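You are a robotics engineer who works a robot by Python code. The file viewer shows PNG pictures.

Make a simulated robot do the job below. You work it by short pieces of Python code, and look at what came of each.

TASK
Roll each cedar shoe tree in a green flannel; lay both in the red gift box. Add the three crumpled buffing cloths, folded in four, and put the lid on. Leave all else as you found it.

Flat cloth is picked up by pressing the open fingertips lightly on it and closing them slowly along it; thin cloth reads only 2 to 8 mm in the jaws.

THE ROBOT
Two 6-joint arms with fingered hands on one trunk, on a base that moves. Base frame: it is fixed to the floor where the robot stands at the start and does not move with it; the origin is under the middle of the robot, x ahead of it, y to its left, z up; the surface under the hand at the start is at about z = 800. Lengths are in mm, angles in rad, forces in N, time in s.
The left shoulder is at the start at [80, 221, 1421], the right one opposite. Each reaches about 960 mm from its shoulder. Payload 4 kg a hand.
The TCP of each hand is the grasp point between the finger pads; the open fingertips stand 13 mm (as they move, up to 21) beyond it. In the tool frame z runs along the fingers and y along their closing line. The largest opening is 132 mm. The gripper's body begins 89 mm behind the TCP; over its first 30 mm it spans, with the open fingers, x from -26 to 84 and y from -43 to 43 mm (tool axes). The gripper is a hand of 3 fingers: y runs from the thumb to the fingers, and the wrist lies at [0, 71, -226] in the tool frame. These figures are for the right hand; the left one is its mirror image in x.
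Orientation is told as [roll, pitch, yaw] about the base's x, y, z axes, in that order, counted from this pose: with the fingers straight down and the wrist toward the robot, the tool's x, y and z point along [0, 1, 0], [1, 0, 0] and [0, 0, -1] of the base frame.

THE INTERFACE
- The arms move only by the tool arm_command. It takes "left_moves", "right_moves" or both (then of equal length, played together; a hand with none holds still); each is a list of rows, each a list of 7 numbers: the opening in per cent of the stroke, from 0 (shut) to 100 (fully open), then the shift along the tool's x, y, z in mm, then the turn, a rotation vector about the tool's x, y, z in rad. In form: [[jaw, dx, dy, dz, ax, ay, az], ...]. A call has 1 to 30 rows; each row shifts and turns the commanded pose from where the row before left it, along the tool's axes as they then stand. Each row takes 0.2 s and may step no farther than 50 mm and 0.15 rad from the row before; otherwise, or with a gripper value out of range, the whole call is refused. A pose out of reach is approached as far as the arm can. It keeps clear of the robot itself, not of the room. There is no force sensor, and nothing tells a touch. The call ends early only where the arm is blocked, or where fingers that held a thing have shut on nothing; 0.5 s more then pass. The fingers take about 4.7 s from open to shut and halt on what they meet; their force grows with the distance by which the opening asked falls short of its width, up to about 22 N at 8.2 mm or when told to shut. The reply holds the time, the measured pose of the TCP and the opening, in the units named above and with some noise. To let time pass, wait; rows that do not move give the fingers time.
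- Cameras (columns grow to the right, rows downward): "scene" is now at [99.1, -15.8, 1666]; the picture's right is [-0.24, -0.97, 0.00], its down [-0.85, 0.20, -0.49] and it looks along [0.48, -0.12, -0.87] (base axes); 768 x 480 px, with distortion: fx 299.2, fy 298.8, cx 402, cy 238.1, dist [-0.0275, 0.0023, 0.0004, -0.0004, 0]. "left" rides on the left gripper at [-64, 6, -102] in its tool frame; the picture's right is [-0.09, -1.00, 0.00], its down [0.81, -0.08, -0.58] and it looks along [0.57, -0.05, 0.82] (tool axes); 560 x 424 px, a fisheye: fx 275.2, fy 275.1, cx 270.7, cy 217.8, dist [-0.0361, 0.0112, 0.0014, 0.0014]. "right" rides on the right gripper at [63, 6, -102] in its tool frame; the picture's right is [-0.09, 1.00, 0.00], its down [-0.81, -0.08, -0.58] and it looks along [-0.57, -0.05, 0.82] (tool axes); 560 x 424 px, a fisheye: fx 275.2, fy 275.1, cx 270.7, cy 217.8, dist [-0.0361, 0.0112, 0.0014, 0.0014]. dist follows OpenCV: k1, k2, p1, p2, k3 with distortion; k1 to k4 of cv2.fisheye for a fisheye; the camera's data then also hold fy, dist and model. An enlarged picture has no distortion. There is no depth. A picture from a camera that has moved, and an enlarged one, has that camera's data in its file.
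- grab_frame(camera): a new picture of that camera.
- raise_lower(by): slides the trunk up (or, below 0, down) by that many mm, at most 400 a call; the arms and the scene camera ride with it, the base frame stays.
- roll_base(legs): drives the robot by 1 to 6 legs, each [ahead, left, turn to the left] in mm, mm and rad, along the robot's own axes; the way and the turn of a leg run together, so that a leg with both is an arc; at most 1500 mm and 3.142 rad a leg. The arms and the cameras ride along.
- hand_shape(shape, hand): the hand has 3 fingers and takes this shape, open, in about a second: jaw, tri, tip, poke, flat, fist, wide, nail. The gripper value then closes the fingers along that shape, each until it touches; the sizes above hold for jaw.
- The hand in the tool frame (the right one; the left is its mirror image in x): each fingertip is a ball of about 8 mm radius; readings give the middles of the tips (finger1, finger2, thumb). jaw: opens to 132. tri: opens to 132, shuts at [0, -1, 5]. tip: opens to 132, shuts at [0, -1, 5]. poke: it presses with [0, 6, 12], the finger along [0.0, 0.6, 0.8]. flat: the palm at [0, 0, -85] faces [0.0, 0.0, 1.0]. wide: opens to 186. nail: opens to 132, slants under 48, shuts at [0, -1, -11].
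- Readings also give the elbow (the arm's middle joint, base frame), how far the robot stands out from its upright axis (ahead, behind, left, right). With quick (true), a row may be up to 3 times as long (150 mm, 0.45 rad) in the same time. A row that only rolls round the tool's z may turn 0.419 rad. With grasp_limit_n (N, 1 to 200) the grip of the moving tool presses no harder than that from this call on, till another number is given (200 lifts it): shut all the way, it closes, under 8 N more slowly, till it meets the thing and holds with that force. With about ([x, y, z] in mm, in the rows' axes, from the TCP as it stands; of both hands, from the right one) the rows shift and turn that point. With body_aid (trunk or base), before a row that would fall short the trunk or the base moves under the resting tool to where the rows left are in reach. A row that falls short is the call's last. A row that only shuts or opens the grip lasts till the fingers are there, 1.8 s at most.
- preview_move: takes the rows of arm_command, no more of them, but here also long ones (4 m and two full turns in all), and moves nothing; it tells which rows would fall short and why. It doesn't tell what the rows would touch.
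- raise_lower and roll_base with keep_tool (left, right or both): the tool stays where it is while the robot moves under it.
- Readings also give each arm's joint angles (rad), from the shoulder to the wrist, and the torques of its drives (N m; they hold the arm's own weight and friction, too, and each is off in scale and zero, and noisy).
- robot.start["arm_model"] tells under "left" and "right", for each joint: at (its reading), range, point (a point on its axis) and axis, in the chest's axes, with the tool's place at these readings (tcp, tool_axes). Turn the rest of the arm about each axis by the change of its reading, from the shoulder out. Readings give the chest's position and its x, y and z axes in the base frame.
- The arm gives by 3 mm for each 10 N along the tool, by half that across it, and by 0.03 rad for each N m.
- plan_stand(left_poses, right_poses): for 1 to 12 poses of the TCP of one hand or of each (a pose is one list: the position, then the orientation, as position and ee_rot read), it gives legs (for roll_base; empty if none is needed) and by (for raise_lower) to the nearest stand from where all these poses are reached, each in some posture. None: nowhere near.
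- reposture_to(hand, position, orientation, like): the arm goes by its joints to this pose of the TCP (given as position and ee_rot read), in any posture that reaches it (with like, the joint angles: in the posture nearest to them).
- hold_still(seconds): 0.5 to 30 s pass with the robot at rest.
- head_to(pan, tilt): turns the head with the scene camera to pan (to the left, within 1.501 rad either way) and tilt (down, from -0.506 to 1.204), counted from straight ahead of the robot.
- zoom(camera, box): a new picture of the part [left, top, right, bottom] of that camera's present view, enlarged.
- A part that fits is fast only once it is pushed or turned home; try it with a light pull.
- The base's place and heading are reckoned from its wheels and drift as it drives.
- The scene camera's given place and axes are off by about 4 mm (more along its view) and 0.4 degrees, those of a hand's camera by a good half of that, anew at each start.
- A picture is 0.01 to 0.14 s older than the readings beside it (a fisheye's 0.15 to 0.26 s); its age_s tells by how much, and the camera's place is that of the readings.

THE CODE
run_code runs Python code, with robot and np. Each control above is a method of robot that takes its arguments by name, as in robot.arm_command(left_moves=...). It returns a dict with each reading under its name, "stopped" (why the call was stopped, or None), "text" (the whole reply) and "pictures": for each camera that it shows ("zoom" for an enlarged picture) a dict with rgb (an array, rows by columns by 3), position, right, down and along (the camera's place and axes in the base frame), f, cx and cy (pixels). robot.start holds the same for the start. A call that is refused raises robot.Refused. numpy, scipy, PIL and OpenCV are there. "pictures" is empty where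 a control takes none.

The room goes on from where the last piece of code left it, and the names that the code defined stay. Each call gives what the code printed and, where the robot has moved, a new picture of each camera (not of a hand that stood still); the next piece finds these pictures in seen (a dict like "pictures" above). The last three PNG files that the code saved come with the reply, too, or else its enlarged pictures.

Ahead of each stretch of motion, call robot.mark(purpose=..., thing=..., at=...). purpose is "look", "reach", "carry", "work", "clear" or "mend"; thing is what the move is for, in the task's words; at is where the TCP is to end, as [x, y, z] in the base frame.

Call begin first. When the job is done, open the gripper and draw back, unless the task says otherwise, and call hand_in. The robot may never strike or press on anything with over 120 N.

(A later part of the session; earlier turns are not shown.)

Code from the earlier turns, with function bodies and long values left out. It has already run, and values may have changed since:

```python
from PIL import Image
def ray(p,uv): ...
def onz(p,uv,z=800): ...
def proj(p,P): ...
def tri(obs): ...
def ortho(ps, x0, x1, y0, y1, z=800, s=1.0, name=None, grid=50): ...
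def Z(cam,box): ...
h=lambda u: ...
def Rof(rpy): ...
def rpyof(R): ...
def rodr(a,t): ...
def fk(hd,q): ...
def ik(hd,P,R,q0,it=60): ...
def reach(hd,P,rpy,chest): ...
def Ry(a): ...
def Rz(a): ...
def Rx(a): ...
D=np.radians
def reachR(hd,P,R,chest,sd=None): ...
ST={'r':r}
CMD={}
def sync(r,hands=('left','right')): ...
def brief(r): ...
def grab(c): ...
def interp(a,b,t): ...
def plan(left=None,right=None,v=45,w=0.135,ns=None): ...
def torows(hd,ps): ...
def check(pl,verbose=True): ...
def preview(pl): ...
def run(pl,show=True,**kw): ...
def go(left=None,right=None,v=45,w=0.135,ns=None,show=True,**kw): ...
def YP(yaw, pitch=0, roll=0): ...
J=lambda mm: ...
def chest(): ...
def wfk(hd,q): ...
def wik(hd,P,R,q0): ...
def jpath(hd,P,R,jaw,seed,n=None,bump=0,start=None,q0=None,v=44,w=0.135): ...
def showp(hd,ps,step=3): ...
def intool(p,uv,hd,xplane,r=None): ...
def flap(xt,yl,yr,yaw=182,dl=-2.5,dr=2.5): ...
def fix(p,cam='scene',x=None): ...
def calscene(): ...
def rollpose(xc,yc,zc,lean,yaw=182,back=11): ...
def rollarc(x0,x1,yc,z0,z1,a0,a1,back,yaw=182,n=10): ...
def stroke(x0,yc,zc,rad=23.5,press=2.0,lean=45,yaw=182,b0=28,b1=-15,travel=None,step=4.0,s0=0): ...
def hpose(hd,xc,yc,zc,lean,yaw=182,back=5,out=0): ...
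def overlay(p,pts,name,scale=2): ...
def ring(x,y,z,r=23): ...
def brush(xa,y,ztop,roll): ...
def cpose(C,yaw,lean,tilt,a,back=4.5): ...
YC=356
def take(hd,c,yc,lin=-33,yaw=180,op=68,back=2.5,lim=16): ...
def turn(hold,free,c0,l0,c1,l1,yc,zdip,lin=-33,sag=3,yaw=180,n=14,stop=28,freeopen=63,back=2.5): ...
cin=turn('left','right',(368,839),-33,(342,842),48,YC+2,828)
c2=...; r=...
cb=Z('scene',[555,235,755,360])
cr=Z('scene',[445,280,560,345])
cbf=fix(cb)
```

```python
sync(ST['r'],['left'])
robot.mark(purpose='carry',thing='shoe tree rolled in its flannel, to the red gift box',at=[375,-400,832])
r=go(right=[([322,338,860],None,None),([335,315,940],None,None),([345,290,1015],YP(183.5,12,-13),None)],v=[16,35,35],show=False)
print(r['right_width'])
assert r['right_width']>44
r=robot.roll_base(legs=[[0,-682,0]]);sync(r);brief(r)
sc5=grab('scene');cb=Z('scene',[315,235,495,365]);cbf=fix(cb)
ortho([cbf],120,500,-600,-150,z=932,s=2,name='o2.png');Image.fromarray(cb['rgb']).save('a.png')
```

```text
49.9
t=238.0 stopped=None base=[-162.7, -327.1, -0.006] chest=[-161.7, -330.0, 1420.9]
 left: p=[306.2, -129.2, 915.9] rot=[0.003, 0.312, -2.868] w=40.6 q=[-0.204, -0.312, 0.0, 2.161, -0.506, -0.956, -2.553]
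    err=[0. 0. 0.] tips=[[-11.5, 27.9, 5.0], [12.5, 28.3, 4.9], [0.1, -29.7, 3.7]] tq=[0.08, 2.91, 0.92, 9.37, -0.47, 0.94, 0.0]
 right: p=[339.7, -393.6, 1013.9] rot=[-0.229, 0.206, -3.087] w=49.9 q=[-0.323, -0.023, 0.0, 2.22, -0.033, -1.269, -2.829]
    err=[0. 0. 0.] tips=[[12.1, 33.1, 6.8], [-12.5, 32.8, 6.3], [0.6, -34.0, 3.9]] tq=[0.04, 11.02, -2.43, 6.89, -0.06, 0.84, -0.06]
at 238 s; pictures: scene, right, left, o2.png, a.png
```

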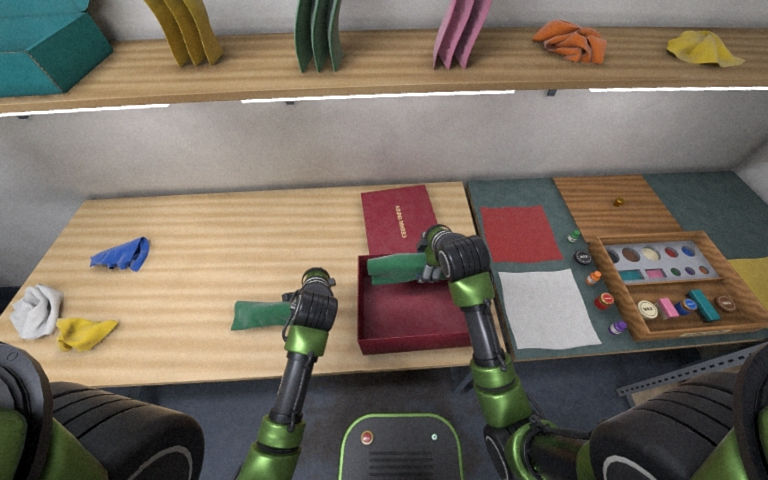

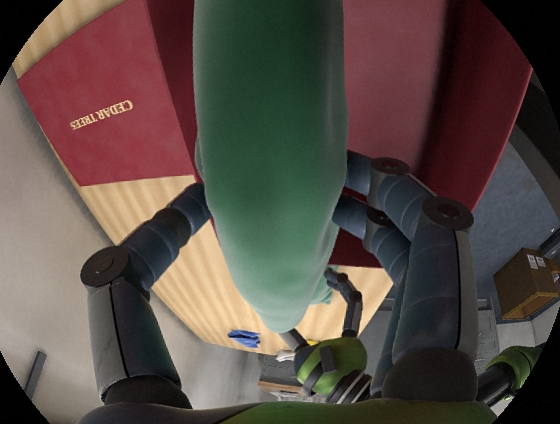

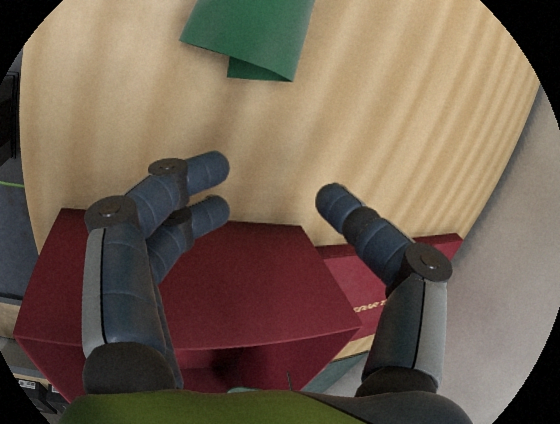

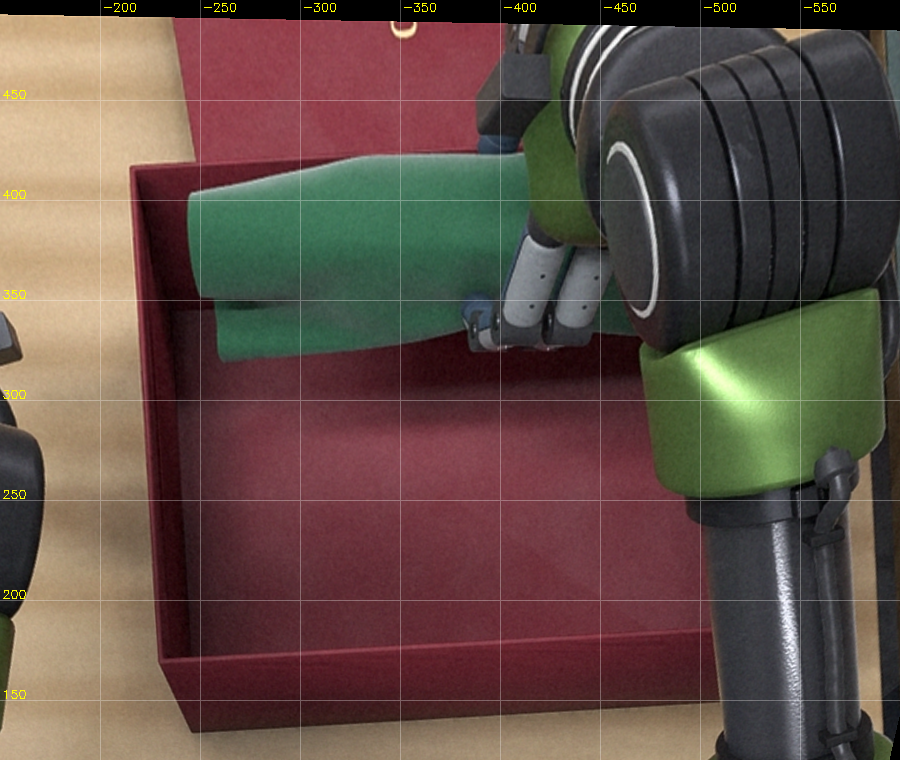

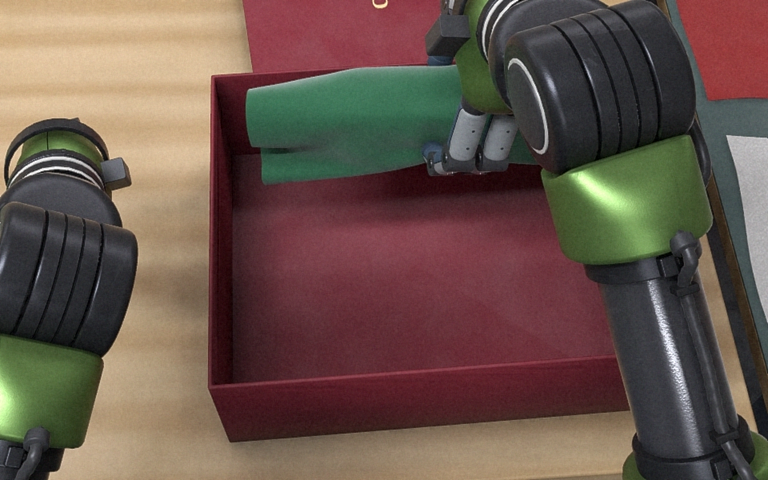

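```python
La=grab('left');Ra=grab('right')
print('bottom far/near',onz(La,[(301,226),(62,209)],800),onz(cbf,(230,442),800))
tf=tri([(La,(361,328)),(cbf,(211,75))]);tn=tri([(La,(14,335)),(cbf,(208,385))]);print(tf,tn)
print('near rim right',onz(cbf,(612,356),932))
print('lid corner',tri([(La,(463,239)),(Ra,(82,186))]))
b=Z('left',[300,200,500,360])
```

```text
bottom far/near [[ 415.05 -213.36  800.  ]
 [ 170.   -228.68  800.  ]] [ 167.6  -230.36  800.  ]
(array([ 414.89, -215.61,  933.92]), [1.0, 1.0]) (array([ 170.38, -229.13,  932.6 ]), [0.2, 0.2])
near rim right [ 185.24 -503.28  932.  ]
lid corner (array([ 780.91, -185.99,  818.42]), [0.1, 0.1])
at 241 s; pictures: 269_zoom.png
```

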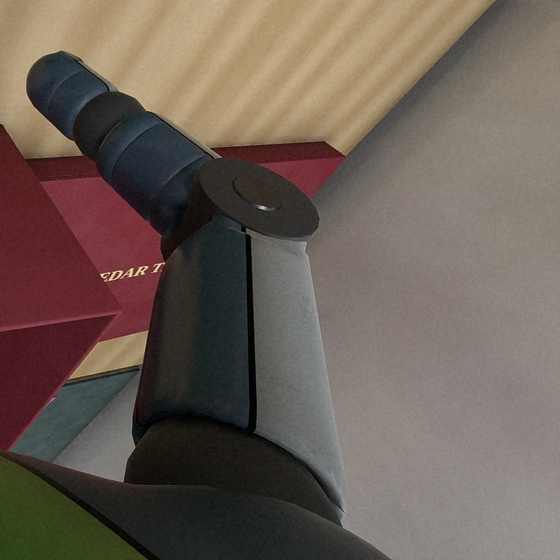

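```python
BC=np.array([302.7,-384.7,0]);BY=3.5;BU=Rz(D(BY))@np.array([1.,0,0]);BV=Rz(D(BY))@np.array([0,1.,0])
def bpose(u,v,z,lean,tilt=-13,a=-19,back=0.5): return cpose(BC+u*BU+v*BV+[0,0,z],180+BY,lean,tilt,a,back)
wp=[(*bpose(u,3,z,l),None) for u,z,l in [(26,940,13),(24,875,14),(36,852,17),(52,836,19),(64,828,21)]]
pl=plan(right=wp,v=[30,25,12,10,8]);print(check(pl));preview(pl)
r=run(pl)
```

```text
right 14 rows; least margin 0.16 (2, 6) max dq 0.09 end q [-0.31 -0.14  0.    1.72 -0.07 -0.49 -2.82] highest joint near shelf 0
True
every row is in reach
right fingertips at the last pose, as now bent (base frame): [[340.0, -408.0, 809.0], [337.0, -385.0, 814.0], [400.0, -393.0, 838.0]]
t=244.2 stopped=None base=[-162.8, -326.9, -0.006] chest=[-163.4, -328.7, 1421.0]
 left: p=[305.4, -128.2, 915.9] rot=[0.005, 0.314, -2.867] w=40.6 q=[-0.204, -0.312, 0.0, 2.159, -0.506, -0.955, -2.555]
    err=[-0.8  1.   0. ] tips=[[-11.5, 27.9, 5.0], [12.5, 28.3, 4.9], [0.1, -29.7, 3.7]] tq=[0.2, 2.85, 1.01, 9.66, -0.45, 0.9, -0.02]
 right: p=[366.5, -395.8, 833.3] rot=[-0.229, 0.365, -3.082] w=51.5 q=[-0.307, -0.147, 0.0, 1.737, -0.068, -0.508, -2.82]
    err=[-0.89  1.09  4.85] tips=[[11.7, 32.0, 5.1], [-12.1, 32.2, 4.6], [0.3, -36.4, 3.9]] tq=[0.82, 6.15, -2.04, 3.51, -0.51, 0.22, -0.37]
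at 244 s; pictures: scene, right
```

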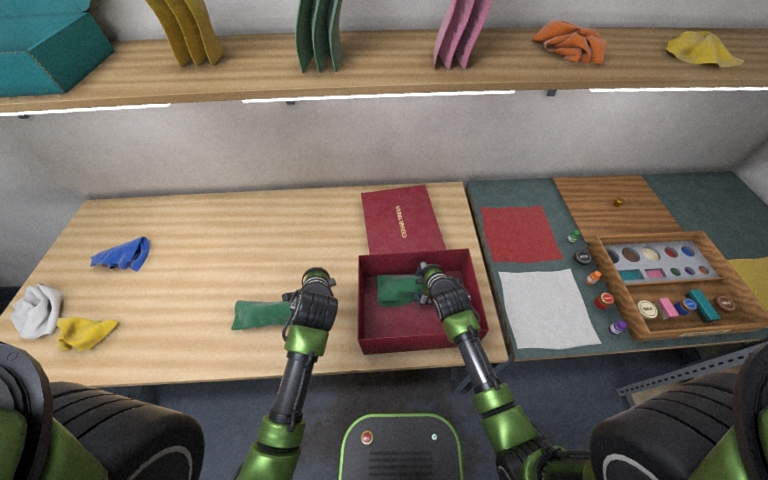

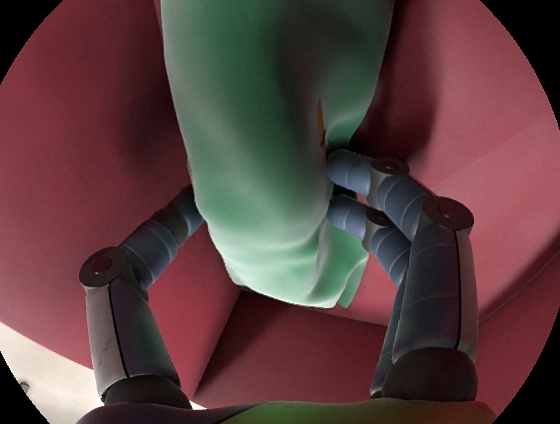

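```python
robot.mark(purpose='clear',thing='shoe tree rolled in its flannel',at=[335,-400,990])
P,R=bpose(62,3,833,15)
r=go(right=[(P,R,None)],show=True)
r=go(right=[(None,None,J(61))],show=False)
Rb1=grab('right')
r=go(right=[(P-25*R[:,2]-2*BU,R,J(63)),(P-70*R[:,2]-4*BU,R,None),(P+[-30,0,150],R,J(70))],v=[10,25,40])
cb=Z('scene',[340,235,500,365]);Image.fromarray(Rb1['rgb']).save('a.png');Image.fromarray(cb['rgb']).save('b.png')
```

```text
t=245.0 stopped=None base=[-162.6, -326.9, -0.006] chest=[-161.8, -328.7, 1420.8]
 left: p=[306.5, -128.3, 915.6] rot=[0.003, 0.312, -2.868] w=40.6 q=[-0.204, -0.312, 0.0, 2.159, -0.506, -0.956, -2.555]
    err=[ 0.3  0.9 -0.3] tips=[[-11.5, 27.9, 5.0], [12.5, 28.3, 4.9], [0.1, -29.7, 3.7]] tq=[0.17, 3.04, 1.0, 9.61, -0.45, 0.9, 0.0]
 right: p=[366.4, -395.3, 835.3] rot=[-0.232, 0.26, -3.082] w=50.3 q=[-0.295, -0.103, 0.0, 1.742, -0.014, -0.656, -2.854]
    err=[0.96 1.71 1.83] tips=[[11.4, 31.0, 4.3], [-11.7, 30.9, 5.7], [0.3, -36.4, 3.9]] tq=[0.05, 8.34, -2.32, 5.73, -0.04, 0.44, -0.11]
t=248.6 stopped=None base=[-162.7, -326.9, -0.006] chest=[-162.0, -328.9, 1420.9]
 left: p=[306.2, -128.4, 915.8] rot=[0.003, 0.312, -2.868] w=40.6 q=[-0.204, -0.312, 0.0, 2.159, -0.506, -0.956, -2.555]
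    err=[ 0.   0.8 -0.1] tips=[[-11.5, 27.9, 5.0], [12.5, 28.3, 4.9], [0.1, -29.7, 3.7]] tq=[0.27, 2.7, 0.97, 9.56, -0.48, 0.95, 0.01]
 right: p=[335.6, -396.7, 984.5] rot=[-0.229, 0.262, -3.082] w=69.0 q=[-0.319, -0.11, 0.0, 2.194, -0.035, -1.1, -2.838]
    err=[0.16 0.31 1.03] tips=[[12.0, 43.7, 5.3], [-12.0, 42.6, 4.6], [0.1, -43.6, 4.1]] tq=[-0.02, 9.46, -2.35, 7.18, 0.04, 0.57, -0.15]
at 249 s; pictures: scene, right, a.png, b.png
```

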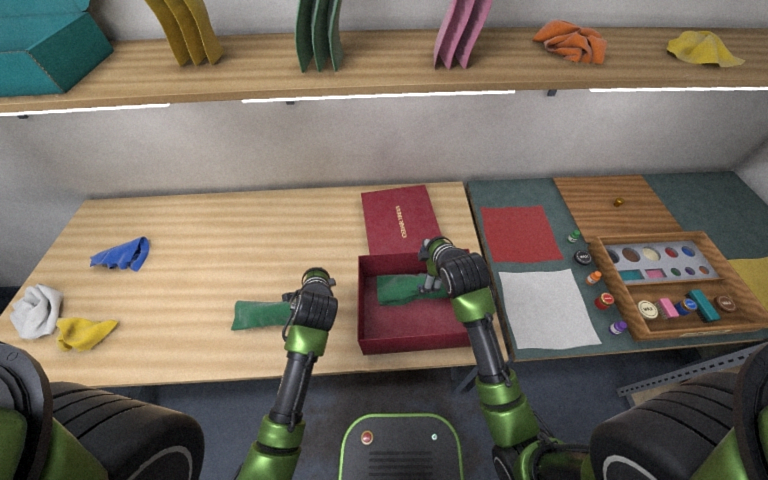

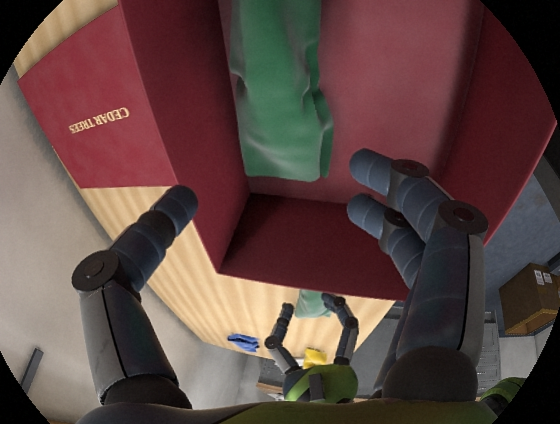

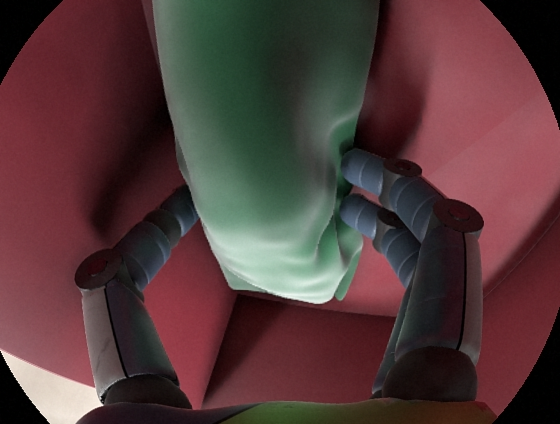

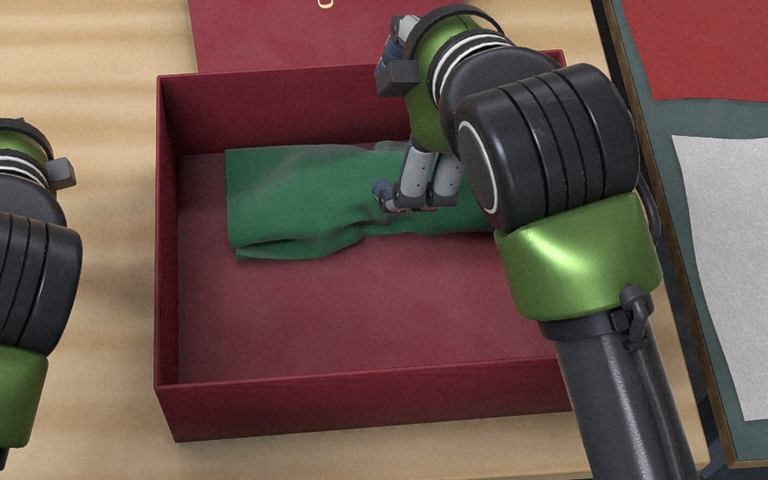

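```python
sync(ST['r'])
psL,qL=jpath('left',[330,290,990],YP(262,5),J(50),[0.7,0.3,0,1.5,0.3,-1.0,-2.3],bump=20)
Pr,Rr=cpose([286,40,900],181,4,-16,0)
psR=plan(right=[([330,-300,990],YP(183,12,-14),None),([305,-130,985],YP(182,7,-15),J(76)),(Pr,Rr,J(82))],v=30,ns=[6,6,7])['right']
n=max(len(psL),len(psR));psL+=[psL[-1]]*(n-len(psL));psR+=[psR[-1]]*(n-len(psR))
pl={'left':psL,'right':psR};print(check(pl));preview(pl)
print([round(float(np.linalg.norm(a[0]-b[0]))) for a,b in zip(psL,psR)])
robot.mark(purpose='reach',thing='first shoe tree rolled in its flannel',at=[288,42,824])
r=run(pl)
Ra=grab('right');cb=Z('scene',[340,235,500,365]);Image.fromarray(cb['rgb']).save('b.png')
overlay(Ra,np.vstack([ring(290,y,824,r) for y,r in ((-35,22),(42,24),(80,23),(118,16))]),'a.png')
```

```text
left 19 rows; least margin 0.44 (0, 6) max dq 0.09 end q [ 0.67  0.4   0.    1.62 -0.52 -1.43 -2.46] highest joint near shelf 0
right 19 rows; least margin 0.21 (0, 6) max dq 0.16 end q [-1.08  0.65  0.    0.94 -0.61 -1.03 -1.83] highest joint near shelf 0
True
every row is in reach
left fingertips at the last pose, as now bent (base frame): [[314.0, 264.0, 982.0], [338.0, 261.0, 982.0], [334.0, 319.0, 988.0]]
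right fingertips at the last pose, as now bent (base frame): [[243.0, 28.0, 892.0], [242.0, 51.0, 899.0], [329.0, 41.0, 902.0]]
[293, 312, 333, 356, 379, 403, 413, 424, 433, 442, 449, 421, 397, 374, 351, 330, 308, 288, 269]
t=253.7 stopped=None base=[-162.7, -326.9, -0.006] chest=[-160.5, -325.9, 1420.9]
 left: p=[329.4, 290.0, 989.2] rot=[0.002, 0.086, -1.707] w=49.5 q=[0.672, 0.393, 0.0, 1.648, -0.52, -1.436, -2.459]
    err=[-0.6  0.  -0.8] tips=[[-11.6, 31.8, 5.1], [12.6, 31.6, 4.6], [0.2, -34.3, 3.7]] tq=[-0.07, 13.14, 0.92, 9.05, -0.57, 0.77, 0.04]
 right: p=[285.5, 39.9, 902.7] rot=[-0.281, 0.072, -3.119] w=80.3 q=[-1.084, 0.635, 0.0, 0.969, -0.614, -1.04, -1.834]
    err=[-0.22  1.15 -1.62] tips=[[11.7, 47.5, 4.6], [-12.3, 48.4, 4.8], [-0.1, -49.7, 3.6]] tq=[-0.08, 22.56, -2.39, 7.28, -0.39, 0.35, -0.15]
at 254 s; pictures: scene, right, left, b.png, a.png
```

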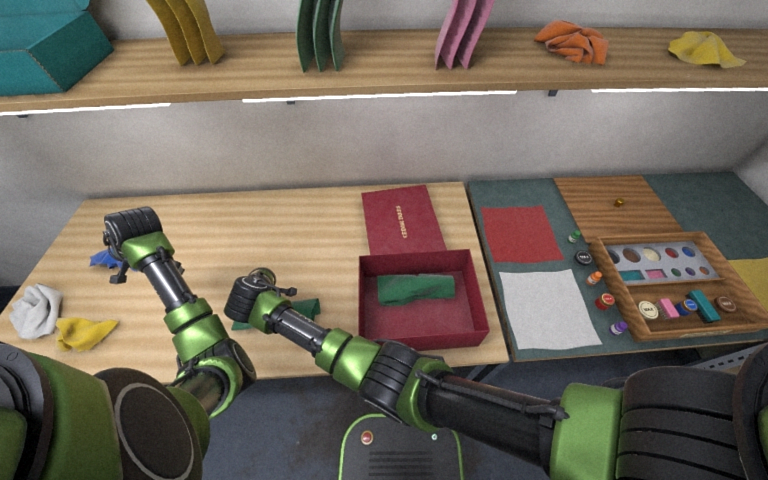

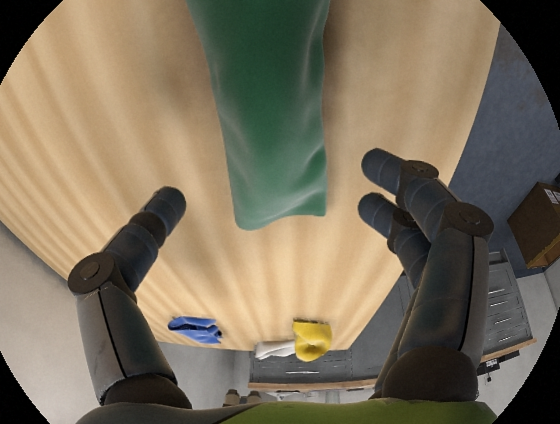

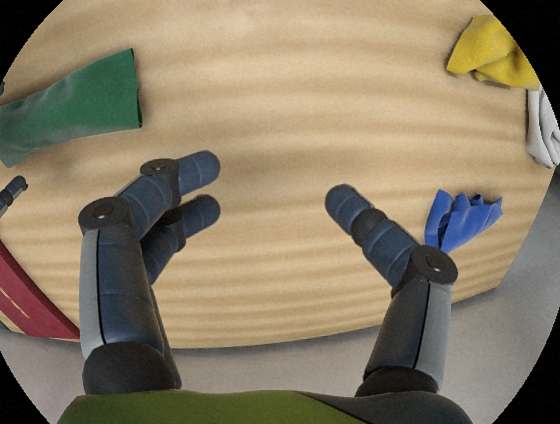

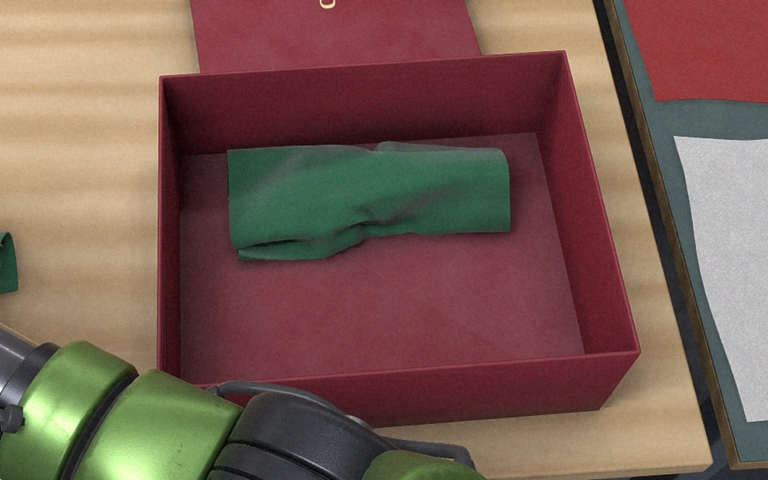

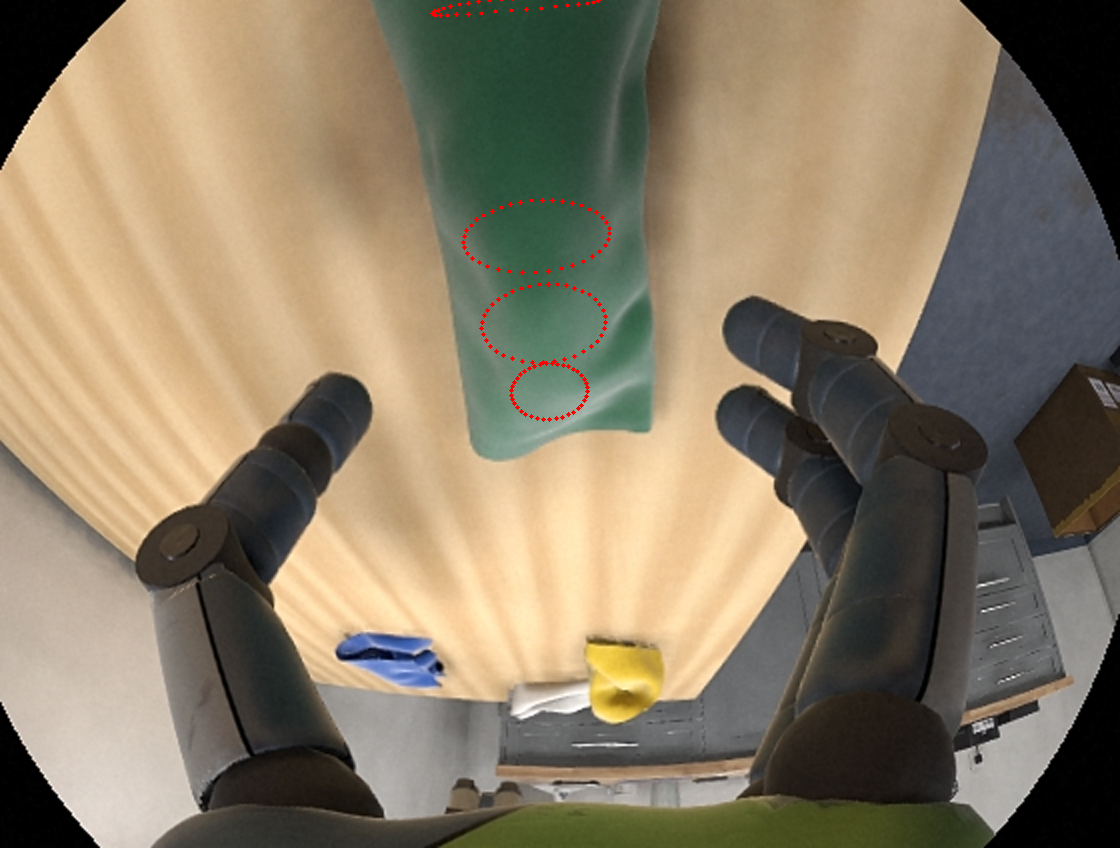

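```python
e=onz(seen['left'],[(133,48),(142,127)],812);print(e)
yc=e[:,1].mean()-123;print(yc)
sync(ST['r'],['right'])
P,R=cpose([290,yc-4,821.5],181,3,-16,0)
pl=plan(right=[(P-40*R[:,2],R,J(78)),(P,R,J(72))],v=[20,12]);print(check(pl));r=run(pl,show=False)
r=go(right=[(None,None,J(28))],grasp_limit_n=16)
if r['right_width']>44:
    robot.mark(purpose='carry',thing='shoe tree rolled in its flannel, to the red gift box',at=[325,-385,832])
    r=go(right=[(P+[0,-4,30],None,None),(P+[4,-25,90],None,None)],v=[12,30])
```

```text
[[242.23 170.59 812.  ]
 [330.26 165.84 812.  ]]
45.212321374082194
right 7 rows; least margin 0.48 (6, 3) max dq 0.11 end q [-1.07  0.76  0.    0.51 -0.75 -0.78 -1.59] highest joint near shelf 0
True
t=257.1 stopped=None base=[-162.7, -326.9, -0.006] chest=[-160.5, -326.1, 1420.9]
 left: p=[329.6, 289.7, 989.3] rot=[0.003, 0.086, -1.707] w=49.5 q=[0.672, 0.393, 0.0, 1.648, -0.518, -1.438, -2.459]
    err=[-0.4 -0.3 -0.7] tips=[[-11.6, 31.8, 5.1], [12.6, 31.6, 4.6], [0.2, -34.3, 3.7]] tq=[0.19, 14.03, 0.9, 8.62, -0.48, 0.72, -0.03]
 right: p=[290.3, 39.9, 826.5] rot=[-0.279, 0.049, -3.128] w=51.5 q=[-1.072, 0.754, 0.0, 0.532, -0.74, -0.796, -1.6]
    err=[ 0.5  -0.07  0.68] tips=[[11.9, 33.7, 4.6], [-11.9, 33.6, 5.5], [0.1, -34.6, 3.6]] tq=[-0.51, 23.01, -2.21, 5.18, -0.29, 0.11, -0.18]
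t=258.9 stopped=None base=[-162.7, -326.9, -0.006] chest=[-160.3, -325.7, 1420.9]
 left: p=[329.9, 290.3, 989.4] rot=[0.002, 0.086, -1.707] w=49.5 q=[0.674, 0.394, 0.0, 1.648, -0.518, -1.438, -2.461]
    err=[-0.1  0.3 -0.6] tips=[[-11.6, 31.8, 5.1], [12.6, 31.6, 4.6], [0.2, -34.3, 3.7]] tq=[0.01, 13.42, 0.93, 8.6, -0.56, 0.85, 0.07]
 right: p=[294.0, 14.8, 916.2] rot=[-0.276, 0.051, -3.128] w=51.9 q=[-1.047, 0.581, 0.0, 1.108, -0.553, -1.107, -1.923]
    err=[ 0.2  -0.17  0.38] tips=[[11.9, 33.7, 4.6], [-11.6, 35.7, 5.7], [0.0, -33.3, 3.8]] tq=[-0.57, 22.66, -2.68, 8.08, -0.42, 0.5, -0.03]
at 259 s; pictures: scene, right
```

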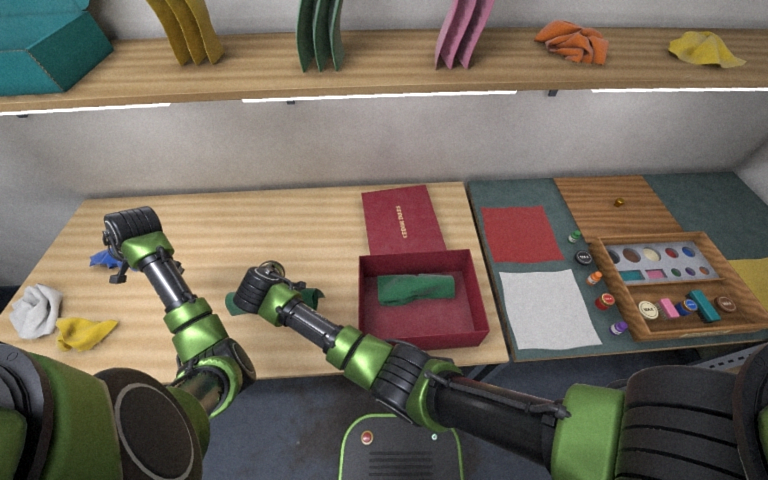

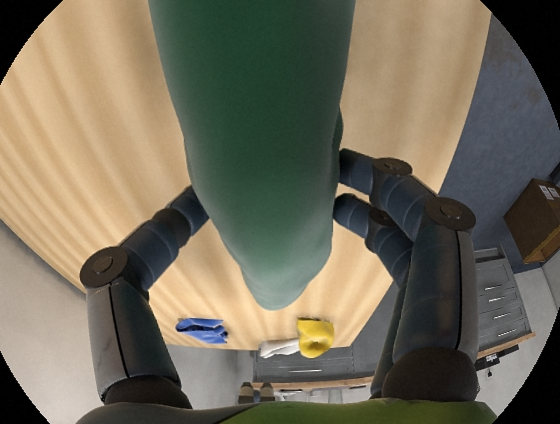

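```python
a=Z('left',[0,60,180,240])
cbf=fix(cb);ortho([cbf],150,480,-570,-200,z=828,s=2.2,name='o2.png');Image.fromarray(a['rgb']).save('a.png')
print('rim',onz(cbf,[(159,76),(565,51),(641,352)],933),'floor',onz(cbf,[(181,156),(536,132)],805))
```

```text
rim [[ 415.77 -214.89  933.  ]
 [ 434.46 -543.71  933.  ]
 [ 187.45 -558.38  933.  ]] floor [[ 412.26 -220.28  805.  ]
 [ 431.4  -540.96  805.  ]]
at 261 s; pictures: o2.png, a.png
```

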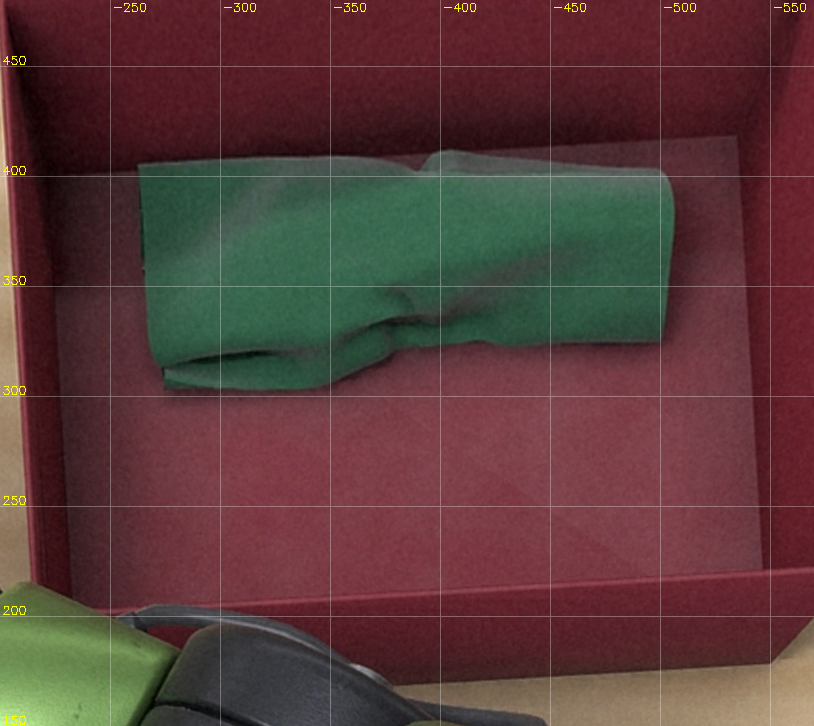

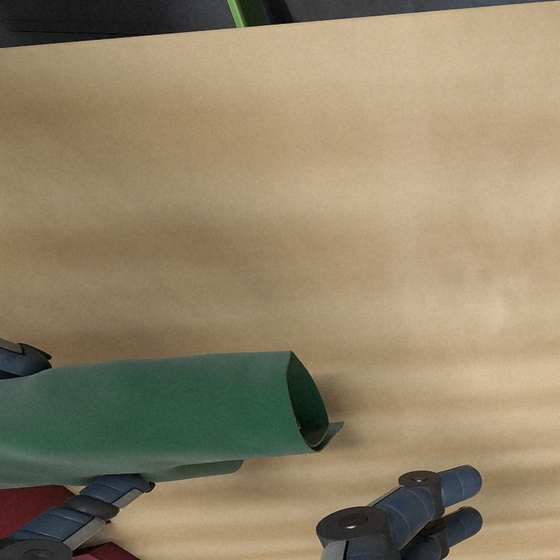

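```python
def bp2(u,v,z,lean): return cpose(BC+u*BU+v*BV+[0,0,z],180+BY,lean,-16,-4)
wp=[([290,-40,985],YP(182,4,-16),None),([282,-150,1012],None,None),(*bp2(-30,20,1005,5),None)]+[(*bp2(u,2,z,l),None) for u,z,l in [(-34,950,5),(-36,872,6),(-22,848,8),(-4,833,10),(16,829.5,12)]]
pl=plan(right=wp,v=[35,40,40,30,25,12,10,8]);print(check(pl));preview(pl)
r=run(pl)
```

```text
right 27 rows; least margin 0.17 (26, 6) max dq 0.14 end q [-0.32 -0.2   0.    1.83  0.03 -0.69 -2.83] highest joint near shelf 0
True
every row is in reach
right fingertips at the last pose, as now bent (base frame): [[286.0, -400.0, 821.0], [280.0, -377.0, 826.0], [350.0, -385.0, 839.0]]
t=269.8 stopped=None base=[-162.7, -326.9, -0.006] chest=[-161.2, -327.6, 1420.9]
 left: p=[329.7, 290.0, 989.3] rot=[0.003, 0.086, -1.707] w=49.5 q=[0.674, 0.396, 0.0, 1.641, -0.518, -1.435, -2.459]
    err=[-0.3  0.  -0.7] tips=[[-11.6, 31.8, 5.1], [12.6, 31.6, 4.6], [0.2, -34.3, 3.7]] tq=[0.08, 13.65, 0.94, 8.54, -0.5, 0.78, 0.0]
 right: p=[315.4, -388.1, 836.6] rot=[-0.271, 0.206, -3.086] w=52.3 q=[-0.328, -0.204, 0.0, 1.855, -0.003, -0.71, -2.806]
    err=[-2.57 -1.09  2.87] tips=[[11.9, 35.5, 5.0], [-11.6, 35.7, 5.7], [-0.4, -33.7, 2.8]] tq=[0.49, 8.59, -2.36, 7.08, -0.17, 0.79, -0.18]
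at 270 s; pictures: scene, right
```

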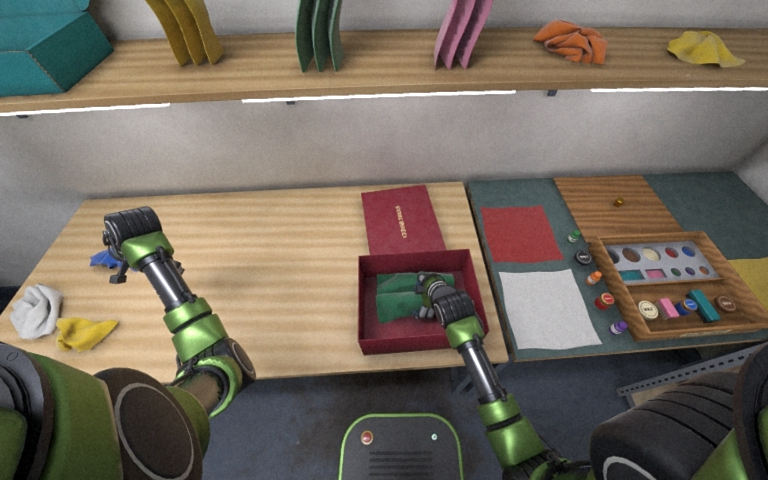

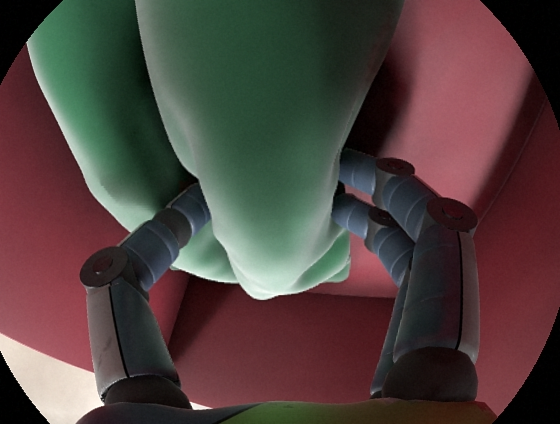

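```python
robot.mark(purpose='clear',thing='shoe tree rolled in its flannel',at=[280,-350,1000])
P,R=CMD['right'][0]+[-2,0,1.5],CMD['right'][1]
r=go(right=[(P,R,J(62)),(None,None,None)],show=False)
r=go(right=[(P-25*R[:,2],R,J(66)),(P-70*R[:,2],R,None),(P+[-35,10,165],YP(181,10,-8),J(60))],v=[10,25,40])
Ra=grab('right');a=Z('right',[150,0,400,260]);Image.fromarray(a['rgb']).save('a.png')
cb=Z('scene',[340,235,500,365]);Image.fromarray(cb['rgb']).save('b.png')
```

```text
t=273.0 stopped=None base=[-162.7, -326.9, -0.006] chest=[-161.1, -327.5, 1420.9]
 left: p=[329.8, 289.9, 989.4] rot=[0.003, 0.086, -1.707] w=49.5 q=[0.674, 0.396, 0.0, 1.641, -0.518, -1.435, -2.459]
    err=[-0.2 -0.1 -0.6] tips=[[-11.6, 31.8, 5.1], [12.6, 31.6, 4.6], [0.2, -34.3, 3.7]] tq=[0.02, 13.24, 0.97, 9.04, -0.5, 0.76, 0.0]
 right: p=[279.1, -377.0, 1002.8] rot=[-0.136, 0.176, -3.131] w=60.1 q=[-0.517, -0.127, 0.0, 2.314, -0.283, -1.344, -2.669]
    err=[-1.87  0.01  2.57] tips=[[12.1, 38.3, 5.2], [-11.4, 38.8, 5.1], [-0.3, -38.9, 4.8]] tq=[0.33, 8.56, -2.44, 6.55, -0.17, 0.54, -0.13]
at 273 s; pictures: scene, right, a.png, b.png
```

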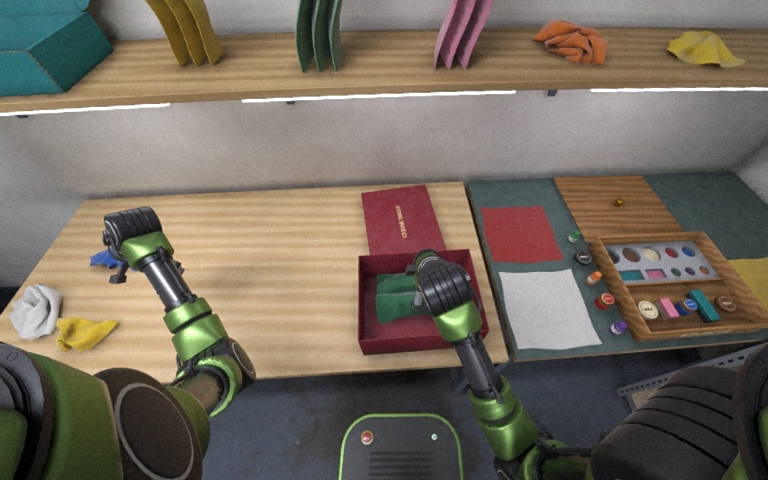

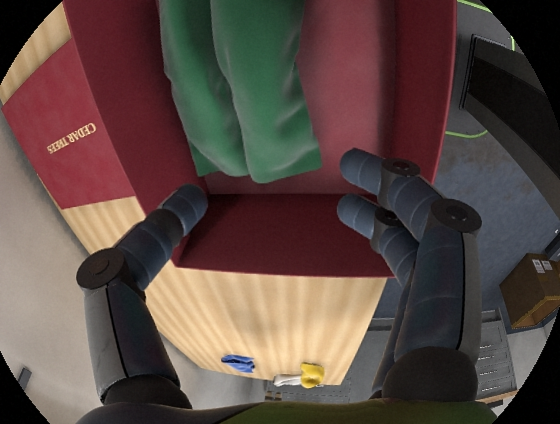

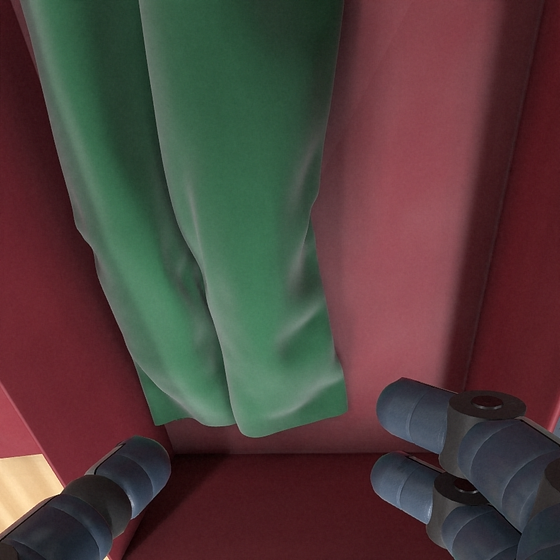

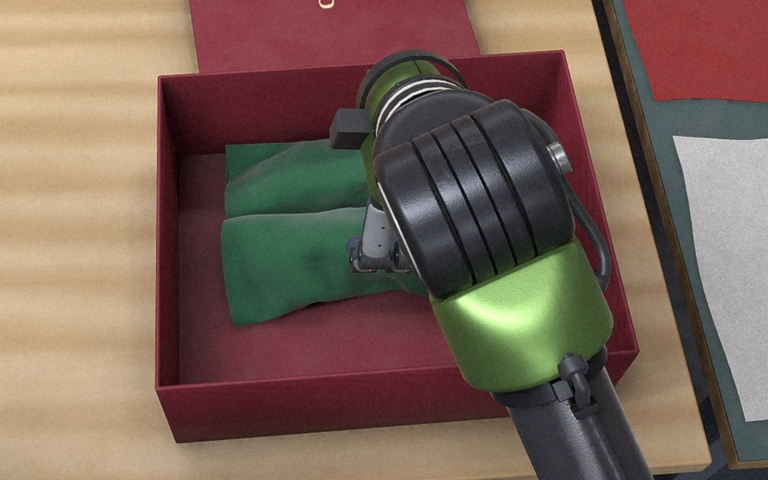

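```python
robot.mark(purpose='reach',thing='crumpled buffing cloths',at=[330,835,990])
r=robot.roll_base(legs=[[3,545,0.006]]);sync(r);brief(r)
sc6=grab('scene')
Lc=grab('left')
```

```text
t=276.9 stopped=None base=[-148.1, 210.1, -0.013] chest=[-149.7, 214.2, 1420.9]
 left: p=[340.1, 832.6, 988.8] rot=[0.003, 0.084, -1.705] w=49.5 q=[0.674, 0.396, 0.0, 1.641, -0.517, -1.435, -2.459]
    err=[0. 0. 0.] tips=[[-11.6, 31.8, 5.1], [12.6, 31.6, 4.6], [0.2, -34.3, 3.7]] tq=[-0.01, 13.5, 0.93, 9.09, -0.54, 0.71, 0.01]
 right: p=[290.8, 165.7, 1003.1] rot=[-0.136, 0.175, -3.129] w=60.1 q=[-0.517, -0.124, 0.0, 2.314, -0.281, -1.347, -2.669]
    err=[0. 0. 0.] tips=[[12.1, 38.3, 5.2], [-11.4, 38.8, 5.1], [-0.3, -38.9, 4.8]] tq=[0.34, 8.19, -1.97, 6.56, -0.15, 0.68, -0.19]
at 277 s; pictures: scene, right, left
```

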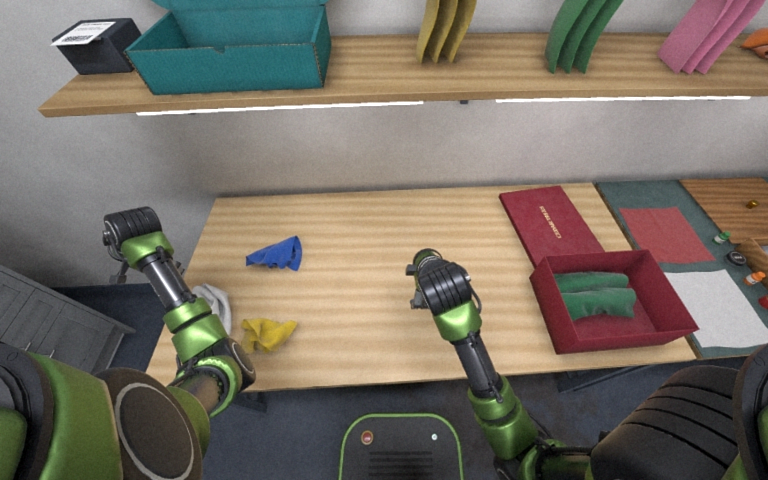

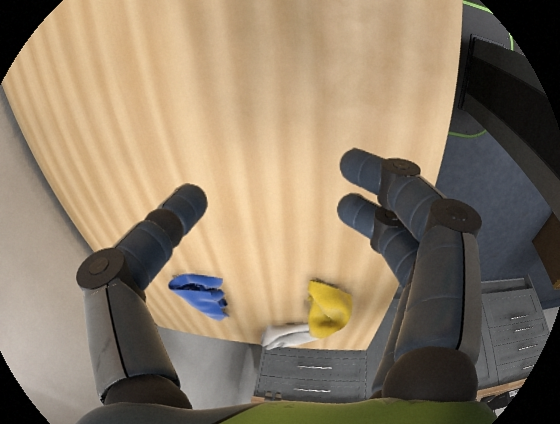

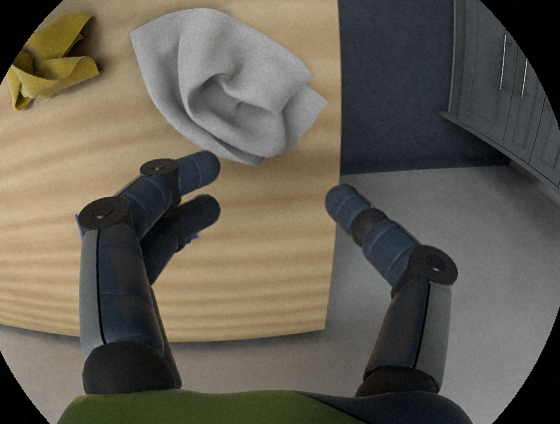

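```python
Yh=Z('scene',[225,305,310,360]);Bh=Z('scene',[232,225,317,280]);Wl=Z('left',[120,0,335,180]);Yl=Z('left',[0,0,125,125]);Yr=Z('right',[290,265,370,345]);Br=Z('right',[158,255,238,335])
Image.fromarray(np.vstack([Yh['rgb'],Bh['rgb']])).save('a.png')
Image.fromarray(np.hstack([Wl['rgb'],Yl['rgb']])).save('b.png')
Image.fromarray(np.hstack([Yr['rgb'],Br['rgb']])).save('c.png')
```

```text
at 277 s; pictures: a.png, b.png, c.png
```

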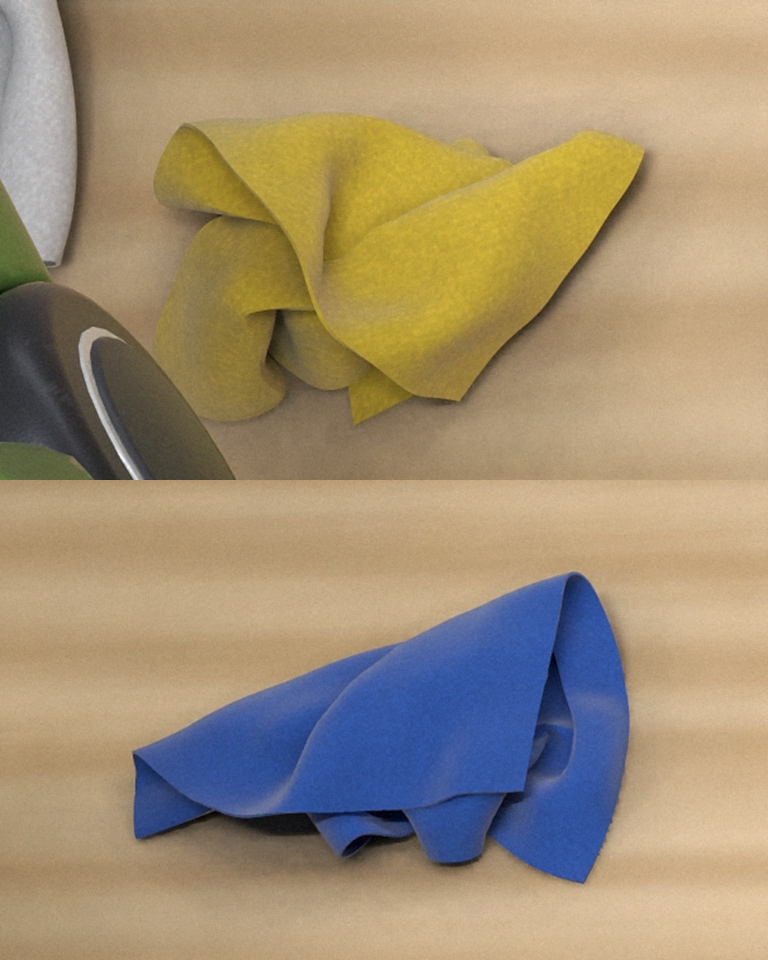

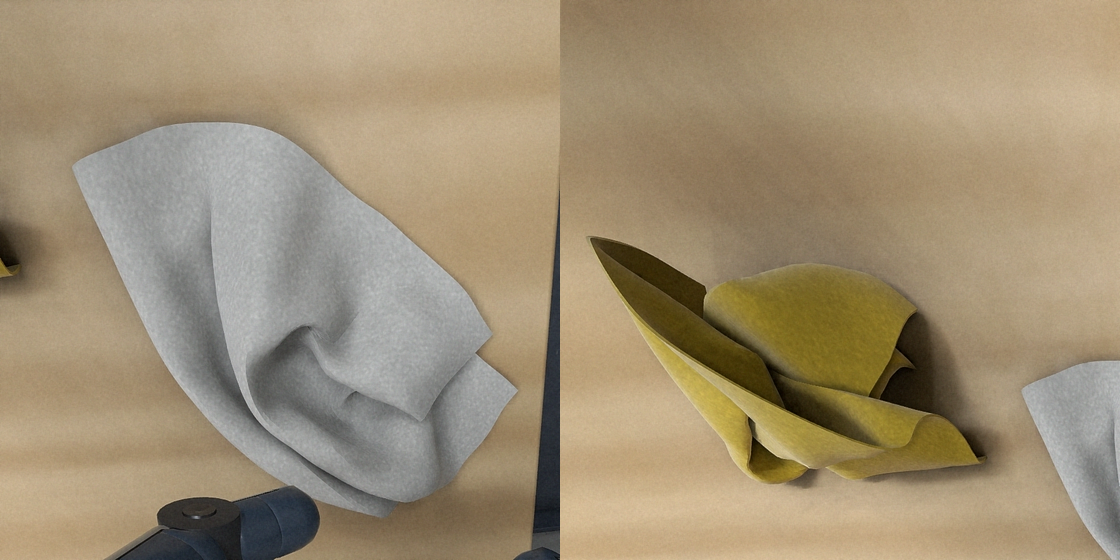

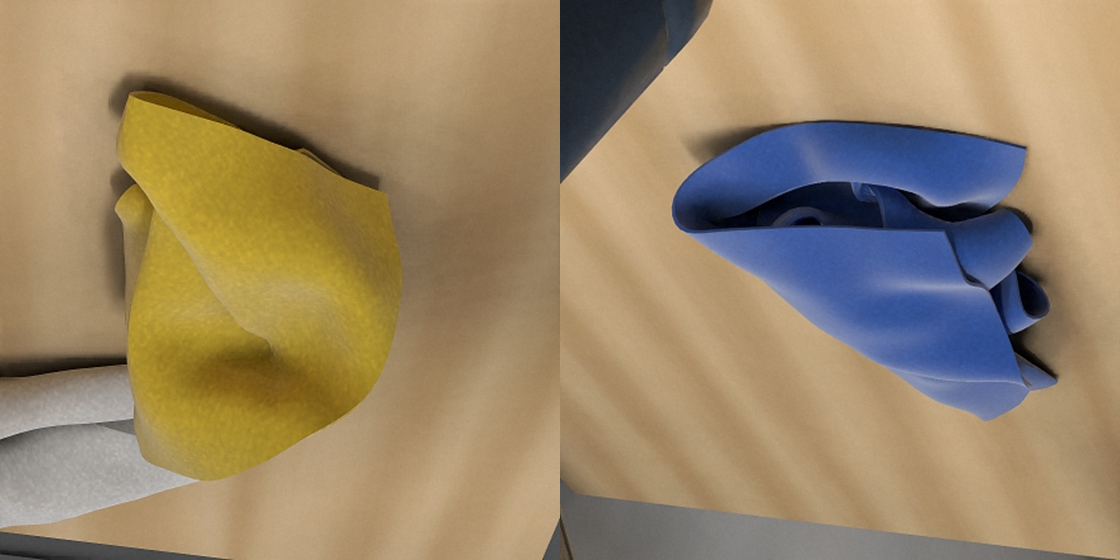

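```python
Bf=fix(Bh);Yf=fix(Yh)
for n,u,v in (('B1',(523,312),(385,230)),('B2',(584,403),(467,146)),('Bfold',(572,93),(113,210)),('B3',(137,358),(497,380)),('Bleftfold',(134,272),(430,420))): print(n,tri([(Bf,u),(Br,v)]))
for n,u,v in (('Y1',(461,401),(387,192)),('Yfold',(644,150),(130,94))): print(n,tri([(Yf,u),(Yr,v)]))
print('Y2',onz(Yf,(354,426),802))
print('W',onz(Wl,[(73,166),(388,516),(517,390),(491,334)],803))
ortho([Bf],400,650,520,820,z=815,s=2.5,name='o1.png');ortho([Wl],130,450,650,960,z=805,s=2.2,name='o2.png');ortho([Yf],120,330,490,740,z=810,s=2.8,name='o3.png');
```

```text
B1 (array([480.09, 571.08, 823.84]), [0.8, 0.8])
B2 (array([452.43, 549.07, 801.01]), [0.5, 0.5])
Bfold (array([581.94, 570.46, 827.49]), [1.1, 1.1])
B3 (array([475.37, 726.24, 801.62]), [1.1, 1.1])
Bleftfold (array([499.89, 725.62, 822.98]), [0.2, 0.2])
Y1 (array([190.85, 558.88, 806.92]), [0.8, 0.8])
Yfold (array([274.49, 514.21, 808.13]), [1.0, 1.0])
Y2 [184.03 593.77 802.  ]
W [[234.47 708.02 803.  ]
 [406.08 831.51 803.  ]
 [334.77 909.72 803.  ]
 [306.19 893.02 803.  ]]
at 277 s; pictures: o1.png, o2.png, o3.png
```

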